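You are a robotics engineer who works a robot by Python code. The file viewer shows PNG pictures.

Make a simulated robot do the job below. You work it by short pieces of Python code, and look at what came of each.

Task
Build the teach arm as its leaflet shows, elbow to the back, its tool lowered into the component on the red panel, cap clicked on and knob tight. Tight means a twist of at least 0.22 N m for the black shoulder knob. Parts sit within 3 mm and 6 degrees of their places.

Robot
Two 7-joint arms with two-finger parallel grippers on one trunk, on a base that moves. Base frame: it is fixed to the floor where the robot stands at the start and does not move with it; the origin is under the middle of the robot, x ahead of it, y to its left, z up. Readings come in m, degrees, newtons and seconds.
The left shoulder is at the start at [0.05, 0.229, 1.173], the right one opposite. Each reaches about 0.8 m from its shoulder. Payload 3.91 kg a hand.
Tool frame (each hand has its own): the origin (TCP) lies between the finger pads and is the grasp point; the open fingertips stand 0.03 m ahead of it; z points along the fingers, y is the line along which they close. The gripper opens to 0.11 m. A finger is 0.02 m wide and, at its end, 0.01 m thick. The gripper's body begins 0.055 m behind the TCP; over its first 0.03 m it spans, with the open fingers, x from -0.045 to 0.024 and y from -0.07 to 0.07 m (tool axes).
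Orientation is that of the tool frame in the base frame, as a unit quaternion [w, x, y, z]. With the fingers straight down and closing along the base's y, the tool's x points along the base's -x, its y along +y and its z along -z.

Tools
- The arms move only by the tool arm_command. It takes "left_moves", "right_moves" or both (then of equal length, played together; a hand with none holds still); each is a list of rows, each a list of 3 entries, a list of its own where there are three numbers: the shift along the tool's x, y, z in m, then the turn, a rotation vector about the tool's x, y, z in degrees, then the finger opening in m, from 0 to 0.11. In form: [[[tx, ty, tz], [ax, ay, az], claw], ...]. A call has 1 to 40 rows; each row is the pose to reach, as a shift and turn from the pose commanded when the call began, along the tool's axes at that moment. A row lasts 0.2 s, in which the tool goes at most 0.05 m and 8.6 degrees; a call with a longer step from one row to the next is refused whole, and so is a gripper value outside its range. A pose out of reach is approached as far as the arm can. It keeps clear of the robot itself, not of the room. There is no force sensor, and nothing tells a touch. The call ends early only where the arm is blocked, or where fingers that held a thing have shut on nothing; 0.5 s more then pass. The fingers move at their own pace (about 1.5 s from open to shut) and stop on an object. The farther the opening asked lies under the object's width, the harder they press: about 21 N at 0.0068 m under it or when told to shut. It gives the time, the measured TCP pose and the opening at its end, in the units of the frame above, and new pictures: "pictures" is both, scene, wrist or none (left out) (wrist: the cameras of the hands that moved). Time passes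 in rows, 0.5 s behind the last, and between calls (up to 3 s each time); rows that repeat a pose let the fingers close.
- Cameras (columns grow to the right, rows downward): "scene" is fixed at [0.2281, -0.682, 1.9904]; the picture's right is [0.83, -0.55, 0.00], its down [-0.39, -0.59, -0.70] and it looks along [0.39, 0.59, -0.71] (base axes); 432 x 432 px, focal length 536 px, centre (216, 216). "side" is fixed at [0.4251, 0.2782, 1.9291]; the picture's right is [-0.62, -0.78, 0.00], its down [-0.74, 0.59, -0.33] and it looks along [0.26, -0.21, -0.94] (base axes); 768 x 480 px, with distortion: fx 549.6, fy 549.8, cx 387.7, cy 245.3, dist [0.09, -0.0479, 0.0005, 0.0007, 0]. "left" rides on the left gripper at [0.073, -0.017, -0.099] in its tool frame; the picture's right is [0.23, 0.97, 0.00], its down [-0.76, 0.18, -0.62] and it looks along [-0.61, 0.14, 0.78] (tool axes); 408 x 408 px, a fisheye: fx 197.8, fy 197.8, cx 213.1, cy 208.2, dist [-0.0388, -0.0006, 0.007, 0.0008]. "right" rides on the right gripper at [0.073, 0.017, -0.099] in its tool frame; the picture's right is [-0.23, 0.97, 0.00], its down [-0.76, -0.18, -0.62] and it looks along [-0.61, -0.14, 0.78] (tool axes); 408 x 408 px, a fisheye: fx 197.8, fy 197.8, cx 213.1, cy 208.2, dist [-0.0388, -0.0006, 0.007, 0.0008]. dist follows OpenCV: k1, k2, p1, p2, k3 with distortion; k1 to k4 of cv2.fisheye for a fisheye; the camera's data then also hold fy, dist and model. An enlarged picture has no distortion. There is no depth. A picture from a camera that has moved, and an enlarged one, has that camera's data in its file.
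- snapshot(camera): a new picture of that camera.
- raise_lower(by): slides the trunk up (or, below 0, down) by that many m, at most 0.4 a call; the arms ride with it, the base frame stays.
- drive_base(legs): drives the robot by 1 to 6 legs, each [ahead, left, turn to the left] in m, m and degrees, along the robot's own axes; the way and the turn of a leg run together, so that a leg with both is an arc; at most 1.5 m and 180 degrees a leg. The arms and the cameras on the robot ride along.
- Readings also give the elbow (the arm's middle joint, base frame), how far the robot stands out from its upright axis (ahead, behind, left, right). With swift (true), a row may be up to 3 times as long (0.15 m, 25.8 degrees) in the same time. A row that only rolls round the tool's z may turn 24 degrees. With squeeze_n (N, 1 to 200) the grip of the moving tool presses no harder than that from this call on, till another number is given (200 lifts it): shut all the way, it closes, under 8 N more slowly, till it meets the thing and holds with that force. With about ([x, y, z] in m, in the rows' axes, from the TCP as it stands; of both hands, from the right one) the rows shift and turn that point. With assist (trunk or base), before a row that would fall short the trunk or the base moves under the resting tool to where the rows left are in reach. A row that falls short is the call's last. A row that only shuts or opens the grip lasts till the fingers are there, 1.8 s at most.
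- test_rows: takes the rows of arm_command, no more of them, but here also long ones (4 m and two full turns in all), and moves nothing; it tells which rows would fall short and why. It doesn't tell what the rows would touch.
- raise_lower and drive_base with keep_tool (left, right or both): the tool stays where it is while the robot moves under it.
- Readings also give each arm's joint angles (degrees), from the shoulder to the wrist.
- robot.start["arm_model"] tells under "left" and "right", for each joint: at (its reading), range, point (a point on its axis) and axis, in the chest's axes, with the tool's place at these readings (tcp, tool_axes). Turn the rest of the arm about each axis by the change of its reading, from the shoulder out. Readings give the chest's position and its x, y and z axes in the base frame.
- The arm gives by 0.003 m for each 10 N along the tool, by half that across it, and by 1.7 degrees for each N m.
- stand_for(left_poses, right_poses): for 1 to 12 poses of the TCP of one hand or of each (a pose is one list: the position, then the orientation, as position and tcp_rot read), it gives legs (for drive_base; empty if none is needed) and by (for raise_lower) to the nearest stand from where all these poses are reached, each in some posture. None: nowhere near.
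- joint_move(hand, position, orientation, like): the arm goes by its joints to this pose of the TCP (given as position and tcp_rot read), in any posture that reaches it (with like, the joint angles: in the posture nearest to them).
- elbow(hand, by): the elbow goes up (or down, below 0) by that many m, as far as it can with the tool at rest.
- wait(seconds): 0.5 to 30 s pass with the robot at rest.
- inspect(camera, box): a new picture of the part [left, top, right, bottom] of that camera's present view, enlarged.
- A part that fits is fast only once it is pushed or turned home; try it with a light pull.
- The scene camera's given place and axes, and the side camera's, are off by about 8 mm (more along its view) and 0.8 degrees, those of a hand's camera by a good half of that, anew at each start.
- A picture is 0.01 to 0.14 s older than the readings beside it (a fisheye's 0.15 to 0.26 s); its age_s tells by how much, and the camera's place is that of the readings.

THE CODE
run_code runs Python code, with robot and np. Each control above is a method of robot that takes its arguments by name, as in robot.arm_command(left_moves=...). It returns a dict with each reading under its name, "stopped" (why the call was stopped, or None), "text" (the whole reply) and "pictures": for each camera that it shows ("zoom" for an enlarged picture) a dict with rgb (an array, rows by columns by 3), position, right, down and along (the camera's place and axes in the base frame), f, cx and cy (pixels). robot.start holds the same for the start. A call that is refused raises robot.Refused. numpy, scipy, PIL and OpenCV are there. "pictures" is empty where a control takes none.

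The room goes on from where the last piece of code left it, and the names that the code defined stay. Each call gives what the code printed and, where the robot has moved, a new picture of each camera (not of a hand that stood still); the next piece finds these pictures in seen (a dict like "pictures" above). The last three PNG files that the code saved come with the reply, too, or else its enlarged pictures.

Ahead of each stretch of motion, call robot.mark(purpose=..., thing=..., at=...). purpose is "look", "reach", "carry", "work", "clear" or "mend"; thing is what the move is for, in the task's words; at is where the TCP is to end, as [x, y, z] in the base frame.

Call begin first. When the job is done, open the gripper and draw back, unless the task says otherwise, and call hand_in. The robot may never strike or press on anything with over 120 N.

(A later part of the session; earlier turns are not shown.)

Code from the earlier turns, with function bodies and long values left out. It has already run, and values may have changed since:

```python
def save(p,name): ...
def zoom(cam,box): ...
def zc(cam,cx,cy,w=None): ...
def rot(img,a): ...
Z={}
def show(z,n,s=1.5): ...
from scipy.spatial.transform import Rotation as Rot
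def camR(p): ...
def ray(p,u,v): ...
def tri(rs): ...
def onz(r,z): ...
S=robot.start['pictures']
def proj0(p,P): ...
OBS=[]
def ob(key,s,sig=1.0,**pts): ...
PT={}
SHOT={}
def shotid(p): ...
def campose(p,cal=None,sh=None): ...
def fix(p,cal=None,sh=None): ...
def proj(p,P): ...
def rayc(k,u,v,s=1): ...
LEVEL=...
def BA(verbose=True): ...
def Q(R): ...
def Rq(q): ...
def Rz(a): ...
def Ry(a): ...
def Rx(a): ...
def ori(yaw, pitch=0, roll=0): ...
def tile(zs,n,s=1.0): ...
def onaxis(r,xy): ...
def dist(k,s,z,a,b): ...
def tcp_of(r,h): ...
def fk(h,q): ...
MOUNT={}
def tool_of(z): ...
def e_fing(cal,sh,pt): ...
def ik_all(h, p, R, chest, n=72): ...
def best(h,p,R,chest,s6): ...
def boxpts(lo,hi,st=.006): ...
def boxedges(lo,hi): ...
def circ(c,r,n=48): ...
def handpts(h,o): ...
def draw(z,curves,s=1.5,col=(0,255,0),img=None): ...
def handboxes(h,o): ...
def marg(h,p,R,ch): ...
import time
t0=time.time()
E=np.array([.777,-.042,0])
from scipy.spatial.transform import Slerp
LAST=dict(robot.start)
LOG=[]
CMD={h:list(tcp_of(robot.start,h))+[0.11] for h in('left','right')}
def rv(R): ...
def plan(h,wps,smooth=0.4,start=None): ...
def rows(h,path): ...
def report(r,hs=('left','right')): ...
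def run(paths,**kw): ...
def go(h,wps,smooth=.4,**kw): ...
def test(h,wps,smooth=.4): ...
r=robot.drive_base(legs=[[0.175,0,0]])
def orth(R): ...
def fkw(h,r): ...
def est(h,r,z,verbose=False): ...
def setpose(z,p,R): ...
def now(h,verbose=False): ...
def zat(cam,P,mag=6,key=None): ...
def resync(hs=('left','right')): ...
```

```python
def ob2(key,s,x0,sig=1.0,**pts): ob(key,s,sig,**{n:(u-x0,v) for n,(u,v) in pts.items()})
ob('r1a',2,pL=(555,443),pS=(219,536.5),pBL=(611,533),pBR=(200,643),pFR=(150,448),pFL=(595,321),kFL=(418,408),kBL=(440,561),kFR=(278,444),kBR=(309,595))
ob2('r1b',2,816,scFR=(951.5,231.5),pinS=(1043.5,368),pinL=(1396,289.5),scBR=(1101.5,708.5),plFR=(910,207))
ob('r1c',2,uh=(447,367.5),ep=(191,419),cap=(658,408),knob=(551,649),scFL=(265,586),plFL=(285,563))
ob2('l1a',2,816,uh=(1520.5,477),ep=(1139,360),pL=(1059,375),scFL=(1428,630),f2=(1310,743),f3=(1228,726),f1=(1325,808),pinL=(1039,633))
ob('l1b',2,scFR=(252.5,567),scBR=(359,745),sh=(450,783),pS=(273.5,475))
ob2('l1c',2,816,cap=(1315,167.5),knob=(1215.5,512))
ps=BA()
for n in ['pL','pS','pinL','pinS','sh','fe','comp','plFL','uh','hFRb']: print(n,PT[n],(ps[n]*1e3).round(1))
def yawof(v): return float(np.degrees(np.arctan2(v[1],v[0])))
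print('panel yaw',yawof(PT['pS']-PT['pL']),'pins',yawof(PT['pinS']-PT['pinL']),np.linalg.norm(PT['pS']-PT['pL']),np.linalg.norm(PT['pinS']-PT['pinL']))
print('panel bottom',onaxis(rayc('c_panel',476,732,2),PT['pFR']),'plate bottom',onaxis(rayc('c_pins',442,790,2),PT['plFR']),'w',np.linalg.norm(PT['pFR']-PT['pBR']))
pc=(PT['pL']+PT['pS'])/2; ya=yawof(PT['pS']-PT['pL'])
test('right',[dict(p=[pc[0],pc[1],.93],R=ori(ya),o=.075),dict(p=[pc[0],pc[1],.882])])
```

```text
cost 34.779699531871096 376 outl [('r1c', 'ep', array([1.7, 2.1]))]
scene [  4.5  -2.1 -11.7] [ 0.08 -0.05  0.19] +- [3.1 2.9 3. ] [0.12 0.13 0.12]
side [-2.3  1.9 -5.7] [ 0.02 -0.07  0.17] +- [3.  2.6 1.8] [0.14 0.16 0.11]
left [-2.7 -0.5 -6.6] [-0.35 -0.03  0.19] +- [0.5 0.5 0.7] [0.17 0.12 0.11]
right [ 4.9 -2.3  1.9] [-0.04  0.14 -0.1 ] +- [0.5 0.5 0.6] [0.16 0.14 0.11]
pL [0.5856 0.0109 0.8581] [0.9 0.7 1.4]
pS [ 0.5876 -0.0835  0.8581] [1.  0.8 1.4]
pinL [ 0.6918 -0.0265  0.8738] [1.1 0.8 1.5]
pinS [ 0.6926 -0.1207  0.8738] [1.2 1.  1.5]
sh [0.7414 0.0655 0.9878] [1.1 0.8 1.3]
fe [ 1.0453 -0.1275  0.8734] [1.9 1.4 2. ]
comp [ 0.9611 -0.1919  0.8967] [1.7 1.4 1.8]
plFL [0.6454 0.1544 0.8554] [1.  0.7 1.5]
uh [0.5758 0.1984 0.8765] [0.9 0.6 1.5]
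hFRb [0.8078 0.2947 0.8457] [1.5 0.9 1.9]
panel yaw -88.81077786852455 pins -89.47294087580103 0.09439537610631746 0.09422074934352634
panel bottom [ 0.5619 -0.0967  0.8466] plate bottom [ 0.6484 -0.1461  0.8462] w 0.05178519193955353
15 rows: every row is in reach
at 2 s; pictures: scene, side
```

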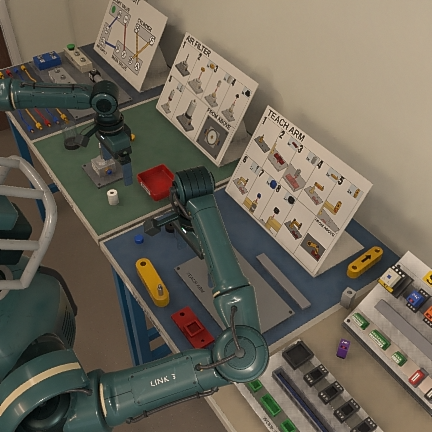

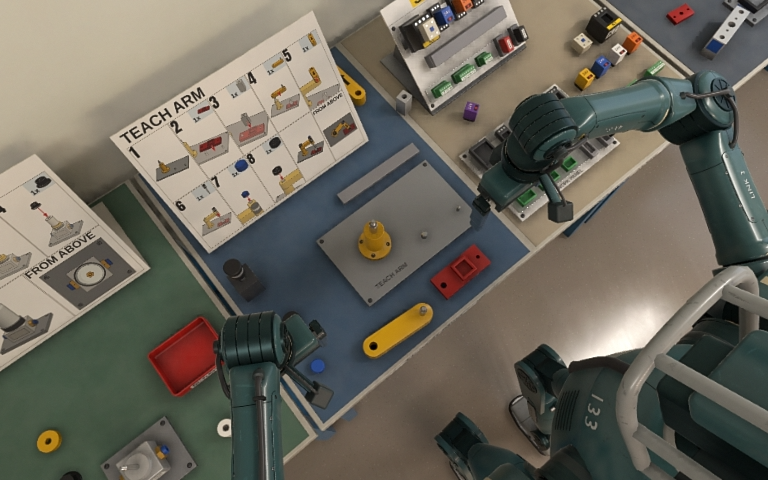

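```python
def report(r,hs=('left','right')):
    LAST.update(r)
    if r.get('stopped'): print('STOPPED',r['stopped']); print(r['text'])
    for h in hs:
        p,R=now(h); LOG.append((h,p,R,CMD[h][0].copy(),CMD[h][1].copy(),r['chest position']))
        print(h,'t',r['clock'],'p',p,'err mm',((p-CMD[h][0])*1e3).round(1),'deg',rv(R@CMD[h][1].T).round(2),'w',r[h+'_gripper_width'],'q',r[h+'_joint angles'],'elb',r[h+'_elbow'],'chest',r['chest position'])
robot.mark(purpose='reach',thing='red panel',at=[float(pc[0]),float(pc[1]),0.879])
go('right',[dict(p=[pc[0],pc[1],.915],R=ori(ya),o=.072)])
tile([zat('right',PT['pL'],4,'r2a'),zat('right',PT['pS']+[0,.01,0],4,'r2b')],'a',2)
tile([zat('right',(PT['pinL']+PT['pinS'])/2-[.01,0,.01],3.5,'r2c'),zat('right',PT['scFL']+[.02,-.02,0],5,'r2d')],'b',2)
```

```text
right t 4.9 p [ 0.5861 -0.0357  0.9163] err mm [-0.5  0.6  1.3] deg [-0.04  0.05 -0.31] w 0.072 q [88.5, 21.4, -100.4, 101.8, -93.6, 79.6, -10.1] elb [0.5181, -0.3241, 1.1629] chest [0.1736, -0.0001, 1.1737]
at 5 s; pictures: scene, right, side, a.png, b.png
```

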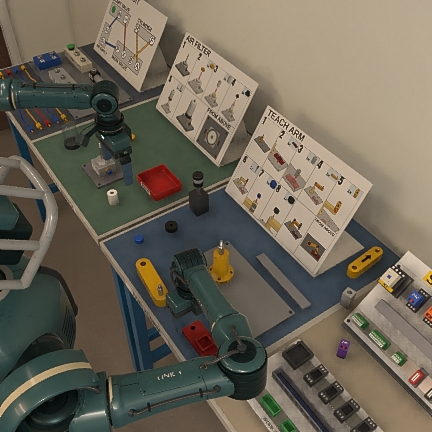

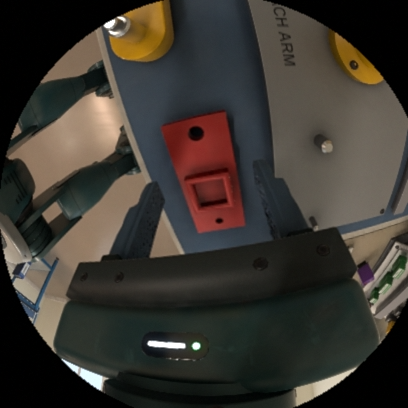

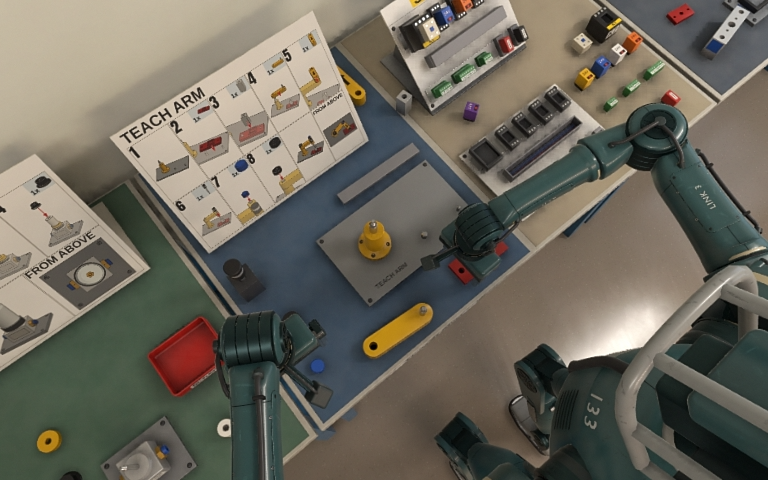

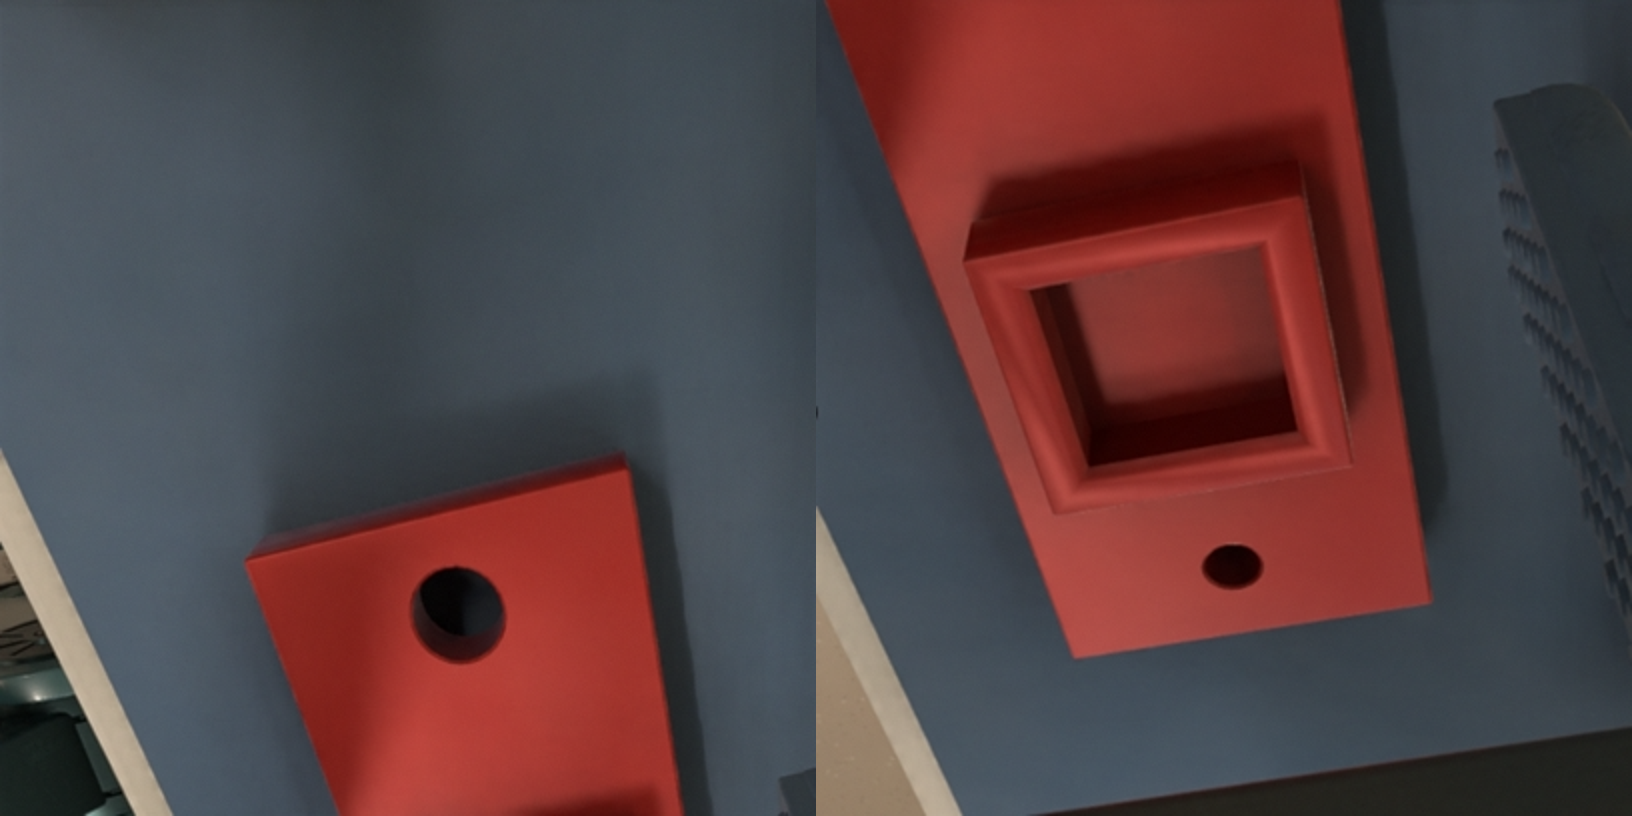

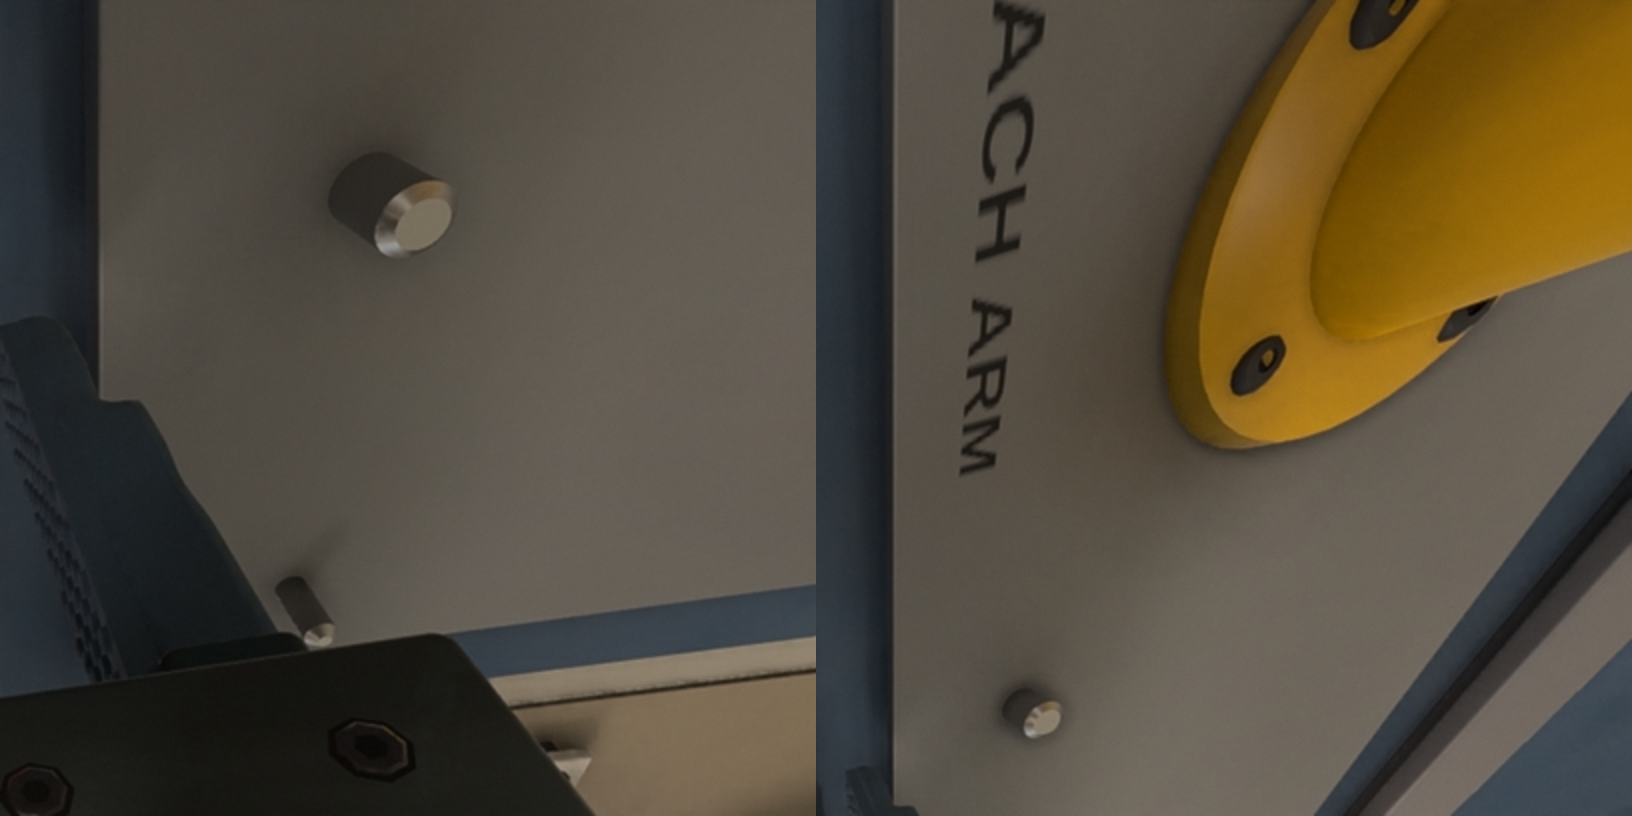

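```python
ob('r2a',2,pL=(458.5,615),pFL=(247,561),pBL=(630,469))
ob2('r2b',2,816,pS=(1233,567.5),pFR=(1075,659),pBR=(1432,602),kFL=(963,262),kBL=(1304,195),kBR=(1352,466))
ob('r2c',2,pinL=(423.5,224),pinS=(322,639))
ps=BA()
for n in ['pL','pS','pinL','pinS','sh','fe','comp','plFL','uh','hFRb']: print(n,PT[n],(ps[n]*1e3).round(1))
print('panel yaw',yawof(PT['pS']-PT['pL']),'pins',yawof(PT['pinS']-PT['pinL']))
print('panel bottom',onaxis(rayc('c_panel',476,732,2),PT['pFR']),onaxis(rayc('r2a',624,453,2),PT['pBL']))
now('right',True)
```

```text
cost 275.2696235311331 404 outl [('l1b', 'sh', array([-2.2,  1.8])), ('r1c', 'ep', array([2.1, 2.1])), ('r2a', 'pBL', array([-2.9, -1.6])), ('r2b', 'pFR', array([2.8, 0.2])), ('r2b', 'pBR', array([ 2.9, -0.4])), ('r2c', 'pinL', array([-9.4, 42. ])), ('r2c', 'pinS', array([-0.1, 20.8])), ('s_panel', 'pFL', array([-0.4, -2.4])), ('s_panel', 'pBL', array([ 0.6, -3.1])), ('s_panel', 'kBL', array([ 0.7, -2.2])), ('s_pins', 'pinL', array([-2.2,  1. ]))]
scene [ 2.  -4.1 -8.3] [0.01 0.01 0.27] +- [3.  2.9 2.4] [0.12 0.13 0.11]
side [-2.1 -0.6 -4.7] [-0.09  0.03  0.21] +- [3.  2.6 1.6] [0.13 0.16 0.11]
left [-2.2 -0.  -7.2] [-0.22 -0.27  0.1 ] +- [0.5 0.5 0.7] [0.15 0.12 0.1 ]
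right [ 4.6 -2.5  0.9] [-0.07  0.17 -0.1 ] +- [0.5 0.4 0.6] [0.13 0.13 0.11]
pL [0.5842 0.01   0.862 ] [0.5 0.7 1. ]
pS [ 0.5855 -0.0838  0.8622] [0.5 0.8 1. ]
pinL [ 0.6904 -0.0268  0.8766] [0.6 0.8 1.1]
pinS [ 0.6906 -0.1208  0.8765] [0.6 0.9 1.1]
sh [0.7394 0.0644 0.9906] [0.7 0.8 1.1]
fe [ 1.0415 -0.1282  0.8763] [1.2 1.3 1.7]
comp [ 0.9575 -0.1921  0.8999] [1.1 1.3 1.5]
plFL [0.6437 0.1529 0.8588] [0.6 0.7 1.2]
uh [0.5746 0.1968 0.8795] [0.6 0.6 1.1]
hFRb [0.8057 0.2925 0.8486] [1.1 0.9 1.7]
panel yaw -89.20303089302195 pins -89.82328164506514
panel bottom [ 0.5602 -0.0969  0.8507] [0.6101 0.0231 0.8542]
right [ 0.5861 -0.0357  0.9163] [array([ 0.5, -1. , -0. ]), array([-0.1,  1.3, -0.6]), array([-0.5, -0.3,  0.6])] [array([-0.04,  0.03, -0.07]), array([ 0.02, -0.04, -0.01]), array([0.02, 0.01, 0.07])]
at 5 s; pictures: none, as the robot has not moved
```

```python
for k in['r2a','r2b','r2c','r2d']: print(k,{a:b for a,b in Z[k].items() if a!='rgb'})
print(rayc('r2c',423.5,224,2),rayc('r2d',1047-816,721,2))
raw=setpose(dict(robot.snapshot(camera='right')['pictures']['right'],cam='right'),*now('right'))
print(ray(fix(raw),327.5,147))
print(proj(raw,PT['pinL']),proj(raw,PT['pL']),proj(raw,PT['pS']),proj(raw,PT['f3']),proj(Z['r2d'],PT['f3'])*2,proj(Z['r2d'],PT['pinL'])*2)
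for s,v in SHOT.items(): print(s,v[:3]*1e3,np.degrees(v[3:]))
show(raw,'a',2.5)
```

```text
r2a {'position': array([0.602 , 0.0376, 1.0152]), 'right': array([ 0.9771, -0.2126, -0.0006]), 'down': array([-0.1658, -0.7642,  0.6232]), 'along': array([-0.133 , -0.6089, -0.782 ]), 'f': 535.0, 'cx': 277.8, 'cy': 521.1, 'age_s': 0.232, 'cam': 'right'}
r2b {'position': array([0.602 , 0.0376, 1.0152]), 'right': array([ 0.9771, -0.2126, -0.0006]), 'down': array([-0.1658, -0.7642,  0.6232]), 'along': array([-0.133 , -0.6089, -0.782 ]), 'f': 745.2, 'cx': 184.1, 'cy': 234.5, 'age_s': 0.232, 'cam': 'right'}
r2c {'position': array([0.602 , 0.0376, 1.0152]), 'right': array([ 0.9771, -0.2126, -0.0006]), 'down': array([-0.1658, -0.7642,  0.6232]), 'along': array([-0.133 , -0.6089, -0.782 ]), 'f': 429.0, 'cx': -90.8, 'cy': 269.1, 'age_s': 0.232, 'cam': 'right'}
r2d {'position': array([0.602 , 0.0376, 1.0152]), 'right': array([ 0.9771, -0.2126, -0.0006]), 'down': array([-0.1658, -0.7642,  0.6232]), 'along': array([-0.133 , -0.6089, -0.782 ]), 'f': 203.0, 'cx': -27.7, 'cy': 435.3, 'age_s': 0.232, 'cam': 'right'}
(array([0.6069, 0.0516, 1.0125]), array([ 0.4857, -0.3734, -0.7904])) (array([0.6069, 0.0516, 1.0125]), array([ 0.4858, -0.3718, -0.791 ]))
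(array([0.6069, 0.0516, 1.0125]), array([ 0.4797, -0.3697, -0.7957]))
[[327.9172 163.1144]] [[195.6321 133.6185]] [[220.0666 221.1252]] [[354.1114  81.9786]] [[403.1156 460.1757]] [[222.0151 761.6667]]
('left', np.float64(0.35057), np.float64(0.31517), np.float64(1.23209)) [ 0.2037 -0.0848  0.1171] [ 0.001  -0.0385  0.0116]
('right', np.float64(0.33627), np.float64(-0.06119), np.float64(1.2759)) [ 0.273  -0.0559  0.1169] [-0.0053 -0.0586 -0.0158]
('left', np.float64(0.52455), np.float64(0.31511), np.float64(1.23202)) [-0.1837 -0.3452 -0.0575] [-0.0255  0.0263 -0.0291]
('right', np.float64(0.50999), np.float64(-0.06058), np.float64(1.27598)) [-0.4548 -0.3876  0.1755] [-0.0407  0.0533 -0.0485]
('right', np.float64(0.60202), np.float64(0.03763), np.float64(1.01524)) [ 0.0986 13.5527 -0.443 ] [ 0.0484 -0.0231  0.0588]
at 5 s; pictures: a.png
```

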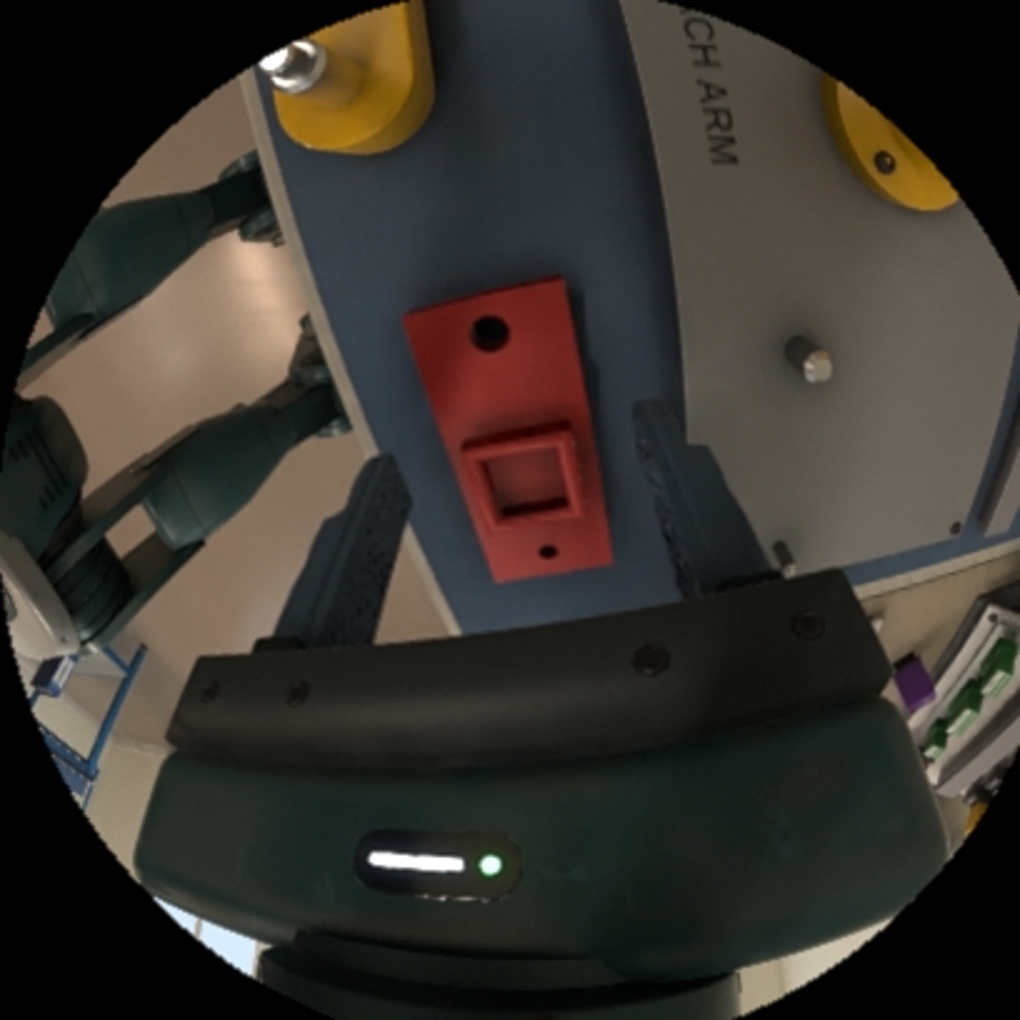

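```python
S2={c:robot.snapshot(camera=c)['pictures'][c] for c in('side','scene')}
a=zat('side',[0.585,-0.04,0.86],6,'s_panel2'); b=zat('scene',[0.585,-0.04,0.86],6,'c_panel2')
out=[np.array([PT[n] for n in['pFL','pFR','pBR','pBL','pFL']]),circ(PT['pL'],.0065),circ(PT['pS'],.0042),circ(PT['pinL'],.004)]
tile([draw(a,out,1.5),draw(b,out,1.5)],'a')
d=np.abs(S2['side']['rgb'].astype(int)-S['side']['rgb']).clip(0,85).astype(np.uint8)*3
tile([d],'b',2)
```

```text
at 5 s; pictures: a.png, b.png
```

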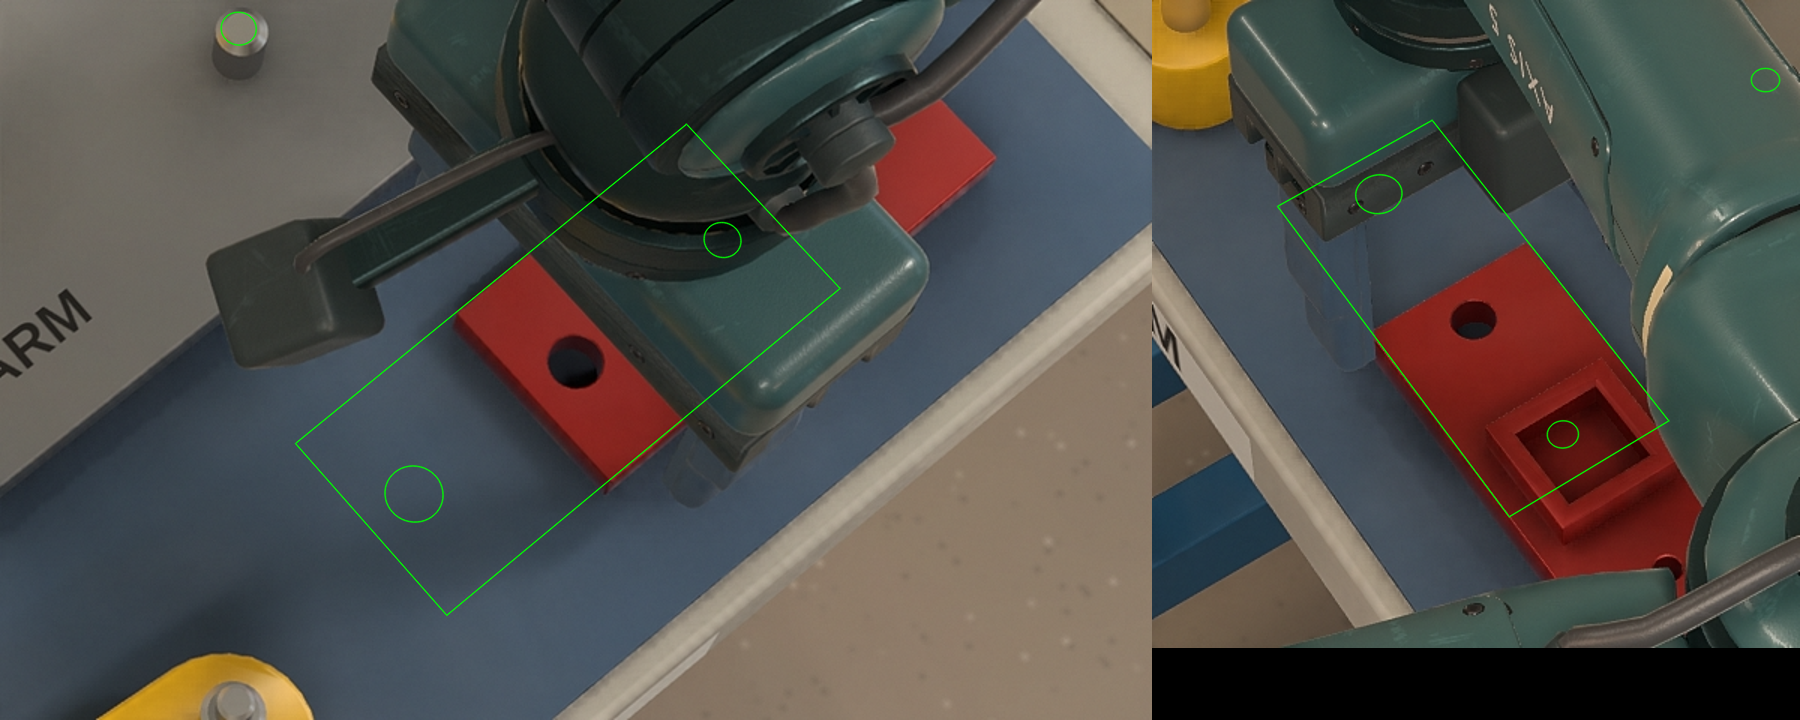

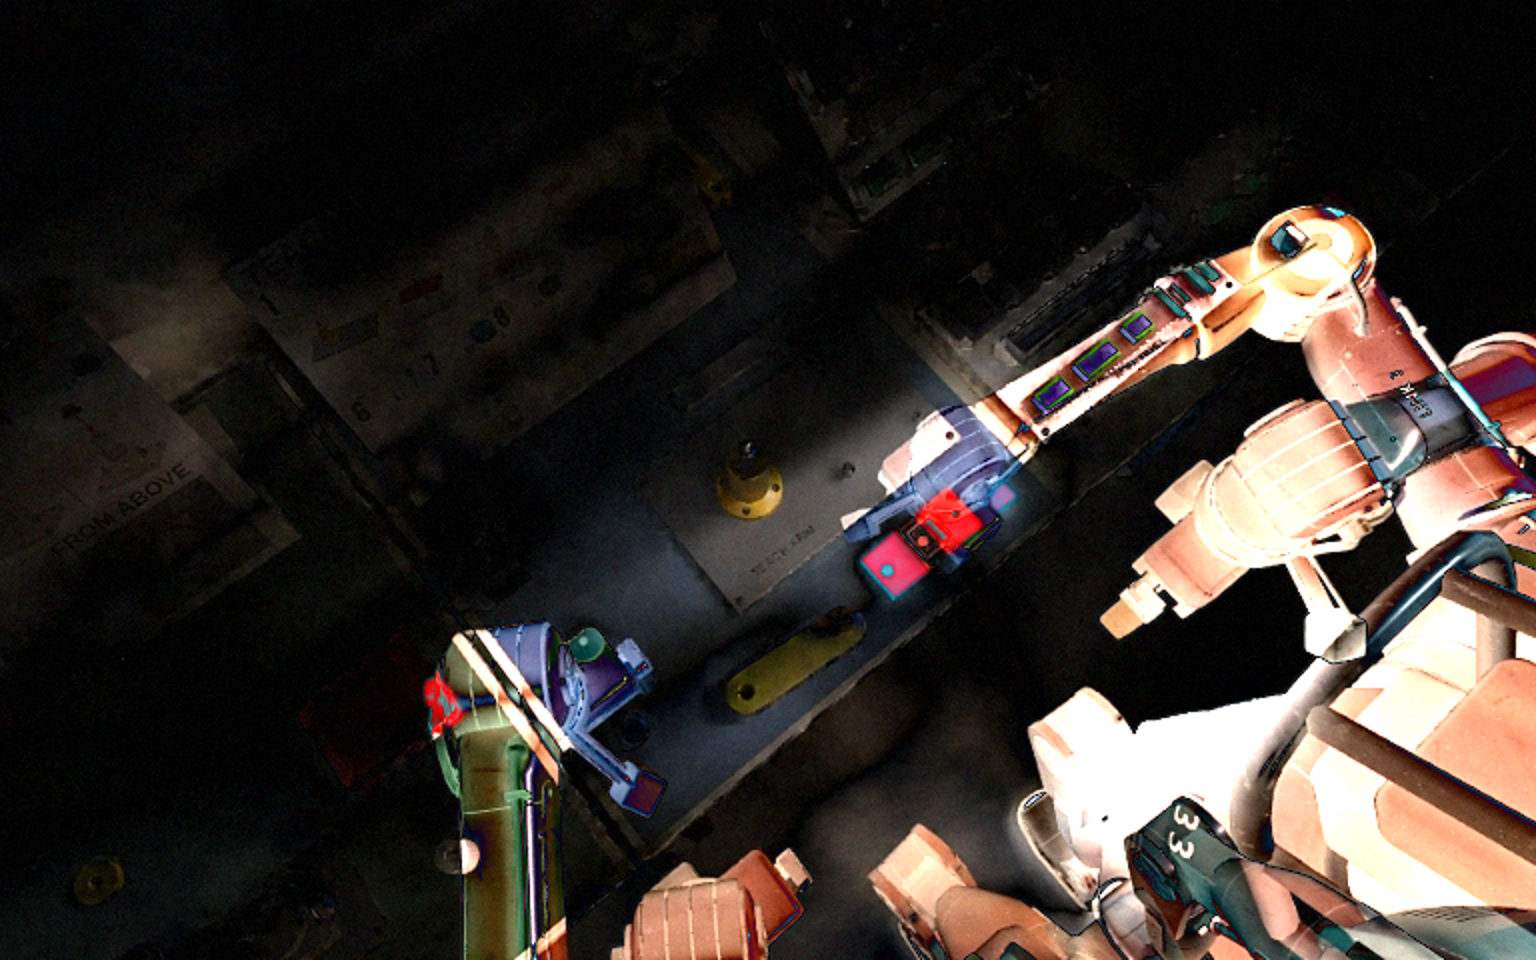

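```python
OBS[:]=[o for o in OBS if o[0] not in('r2a','r2b')]; SHOT.clear(); ps=BA()
r=robot.wait(seconds=0.5); report(r,['right'])
a=zat('side',[0.585,-0.08,0.86],6,'s_panel2'); b=zat('scene',[0.585,-0.08,0.86],6,'c_panel2')
tile([a,b],'a',1.5)
tile([zat('right',PT['pL']+[0,-.06,0],4,'r2a'),zat('right',PT['pS']+[0,-.03,0],4,'r2b')],'b',2)
```

```text
cost 44.82289819169064 386 outl [('r1c', 'ep', array([1.8, 2. ])), ('r2c', 'pinS', array([ 4.1, -0.7]))]
scene [ 2.7 -2.1 -9.6] [ 0.08 -0.02  0.22] +- [3.  2.8 2.8] [0.12 0.13 0.11]
side [-2.5  2.1 -4.6] [ 0.02 -0.01  0.21] +- [3.  2.6 1.7] [0.13 0.16 0.11]
left [-2.4 -0.3 -6.9] [-0.29 -0.16  0.17] +- [0.5 0.5 0.7] [0.15 0.11 0.1 ]
right [ 4.9 -2.3  1.4] [-0.02  0.15 -0.11] +- [0.5 0.4 0.5] [0.12 0.13 0.11]
right t 5.4 p [ 0.5861 -0.0361  0.9164] err mm [-0.5  0.2  1.4] deg [ 0.02  0.05 -0.23] w 0.072 q [88.5, 21.5, -100.4, 101.8, -93.6, 79.6, -10.2] elb [0.5181, -0.3241, 1.1629] chest [0.1735, -0.0002, 1.1737]
at 5 s; pictures: scene, side, a.png, b.png
```

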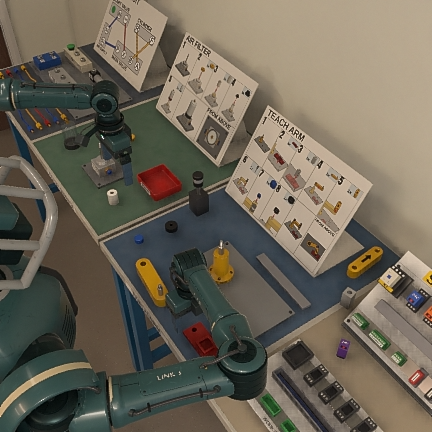

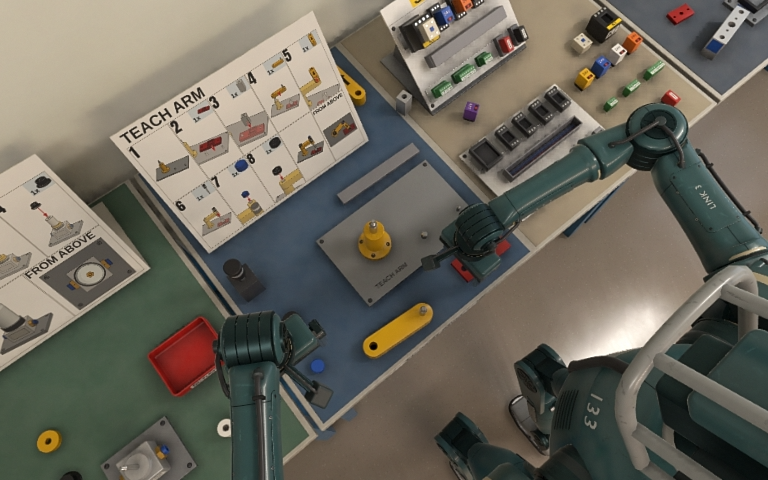

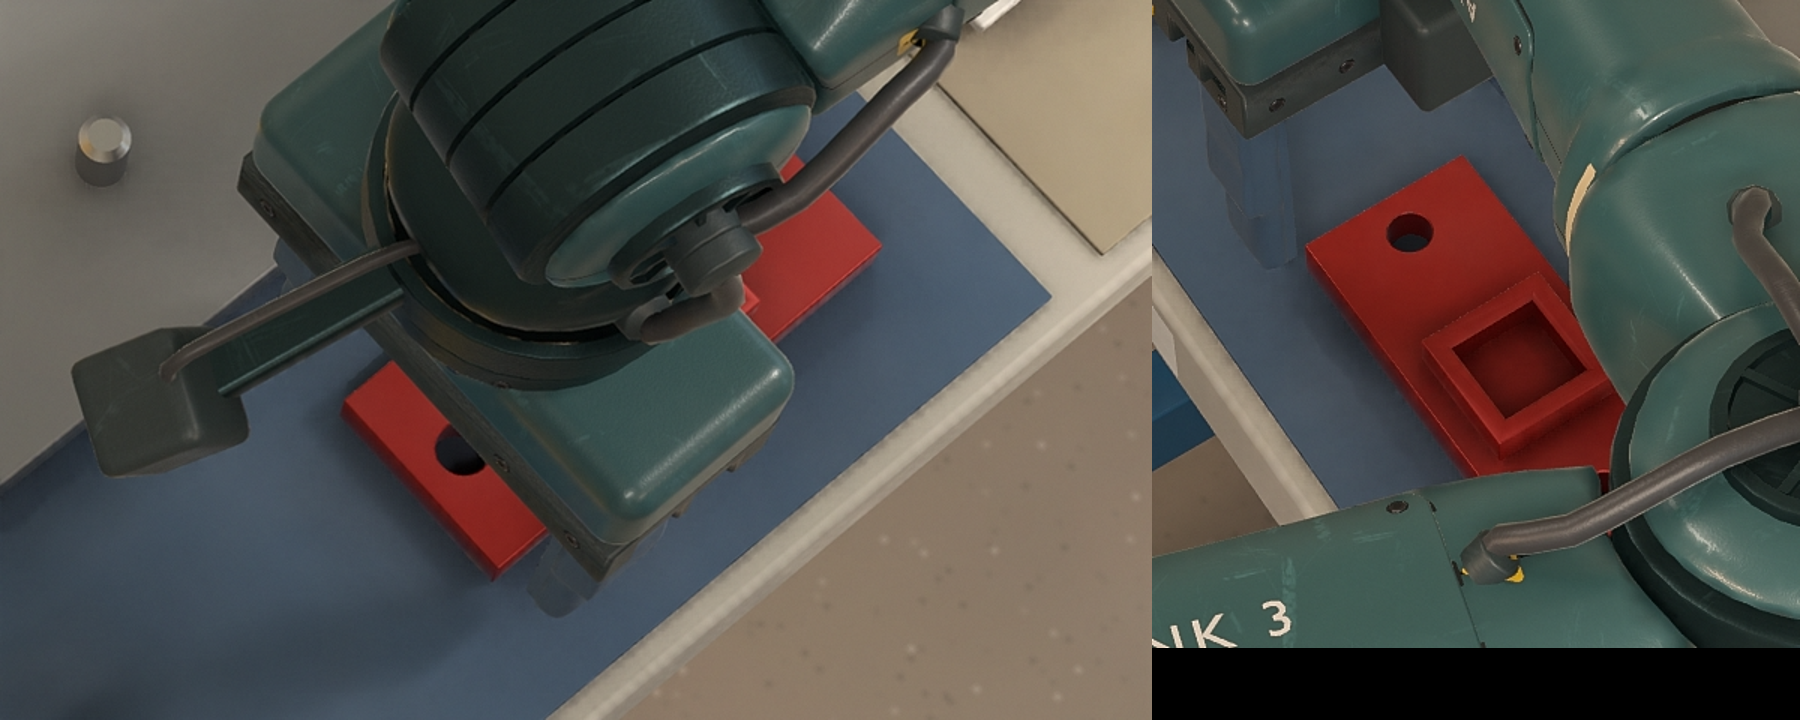

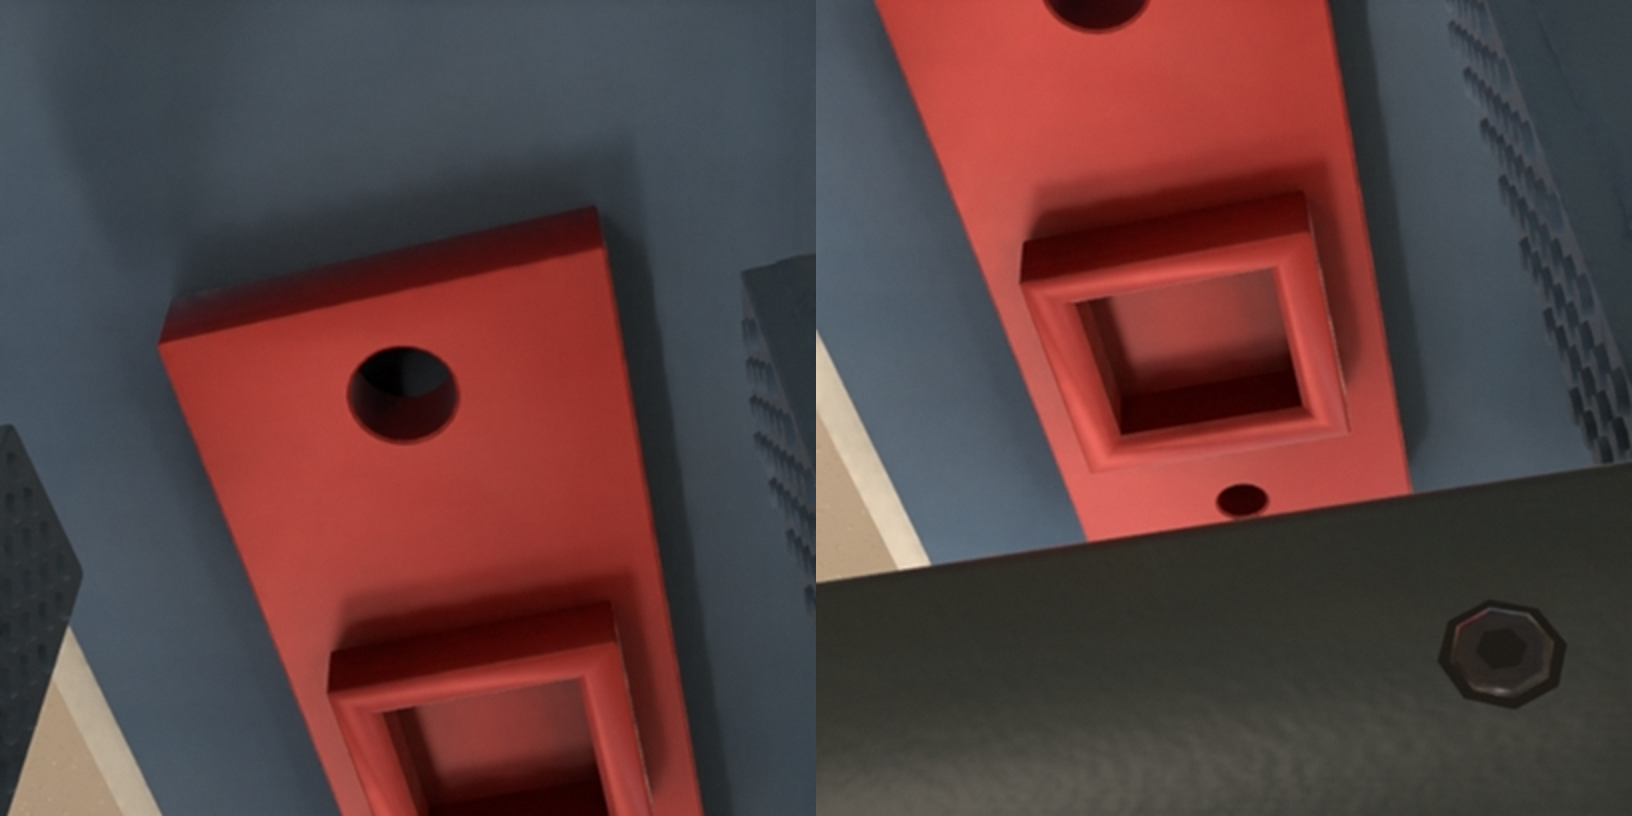

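```python
ob('r2a',2,qL=(403.5,395),qFL=(159,347),qBL=(607,246))
ob2('r2b',2,816,qS=(1242.5,501),qkFL=(1019,283),qkBL=(1312,232))
ob('s_panel2',1.5,qFL=(495,573),qBL=(342,402),qFR=(882,244))
ob2('c_panel2',1.5,1152,qL=(1409.5,232),qFL=(1306,245),qBL=(1464,155),qkFL=(1422,339),qkBL=(1540,271))
OBS[:]=[o for o in OBS if not(o[0]=='r2c' and o[1]=='pinS')]
LEVEL[1]+=['qL','qFL','qBL']; LEVEL[5]+=['qkFL','qkBL']
ps=BA()
zt=PT['qL'][2]; qS=onz(rayc('r2b',1242.5-816,501,2),zt); qL=PT['qL']
print(qL,qS,np.linalg.norm(qL-qS),yawof(qS-qL),yawof(onz(rayc('s_panel2',882,244,1.5),zt)-PT['qFL']),PT['pL'],ps['qL'])
print('bottom',onaxis(rayc('r2a',597,206,2),PT['qBL']),onaxis(rayc('c_panel',476,732,2),PT['pFR']))
for n in ['pinL','pinS','sh','plFL']: print(n,PT[n],(ps[n]*1e3).round(1))
```

```text
cost 46.82883043579241 419 outl [('r1c', 'ep', array([2. , 1.9]))]
scene [ 2.4 -3.5 -8.1] [ 0.04 -0.02  0.2 ] +- [2.9 2.9 2.5] [0.12 0.12 0.11]
side [-2.3  1.6 -4. ] [-0.   -0.01  0.16] +- [3.  2.5 1.6] [0.13 0.15 0.11]
left [-2.3 -0.2 -7.1] [-0.28 -0.2   0.12] +- [0.5 0.5 0.7] [0.15 0.11 0.1 ]
right [ 4.7 -2.4  1.4] [-0.04  0.19 -0.07] +- [0.4 0.4 0.5] [0.11 0.12 0.1 ]
[ 0.5852 -0.0448  0.861 ] [ 0.5872 -0.1394  0.861 ] 0.09453554955799925 -88.82237506876467 -88.58189485641167 [0.5844 0.0108 0.8612] [0.0004 0.0006 0.001 ]
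bottom [ 0.6112 -0.0315  0.8493] [ 0.5607 -0.0962  0.85  ]
pinL [ 0.69   -0.0265  0.877 ] [0.5 0.6 1.1]
pinS [ 0.6908 -0.1202  0.877 ] [0.6 0.7 1.1]
sh [0.7396 0.0652 0.9903] [0.7 0.6 1.1]
plFL [0.6439 0.1536 0.8585] [0.6 0.5 1.2]
at 5 s; pictures: none, as the robot has not moved
```

```python
def rebase(h,g=1.0):
    p,R=now(h); CMD[h][0]=CMD[h][0]+g*(p-CMD[h][0]); CMD[h][1]=Rot.from_rotvec(np.radians(rv(R@CMD[h][1].T))*g).as_matrix()@CMD[h][1]
def grip(path,o,n=1): return path+[(path[-1][0],path[-1][1],o)]*n
rebase('right',.8)
pc=(qL+qS)/2; ya=-88.75
robot.mark(purpose='reach',thing='red panel',at=[float(pc[0]),float(pc[1]),0.8825])
pa=plan('right',[dict(p=[pc[0],pc[1],.902],R=ori(ya),v=.12),dict(p=[pc[0],pc[1],.8825],v=.06)])
run({'right':grip(pa,.04,2)})
p,R=now('right')
tile([zat('right',p+R@[.047,0,.02],3.5,'r3a'),zat('right',p+R@[-.03,0,.02],3.5,'r3b')],'a',2)
tile([zat('right',(PT['pinL']+PT['pinS'])/2-[.0,0,.01],2.5,'r3c'),zat('side',p,6,'s3')],'b',1.5)
```

```text
right t 8.0 p [ 0.5859 -0.0921  0.8825] err mm [-0.4 -0.  -0. ] deg [ 0.02 -0.    0.17] w 0.0516 q [85.6, 30.7, -103.3, 105.8, -98.1, 76.1, -14.9] elb [0.4982, -0.3707, 1.1443] chest [0.1732, -0.0002, 1.1737]
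at 8 s; pictures: scene, right, side, a.png, b.png
```

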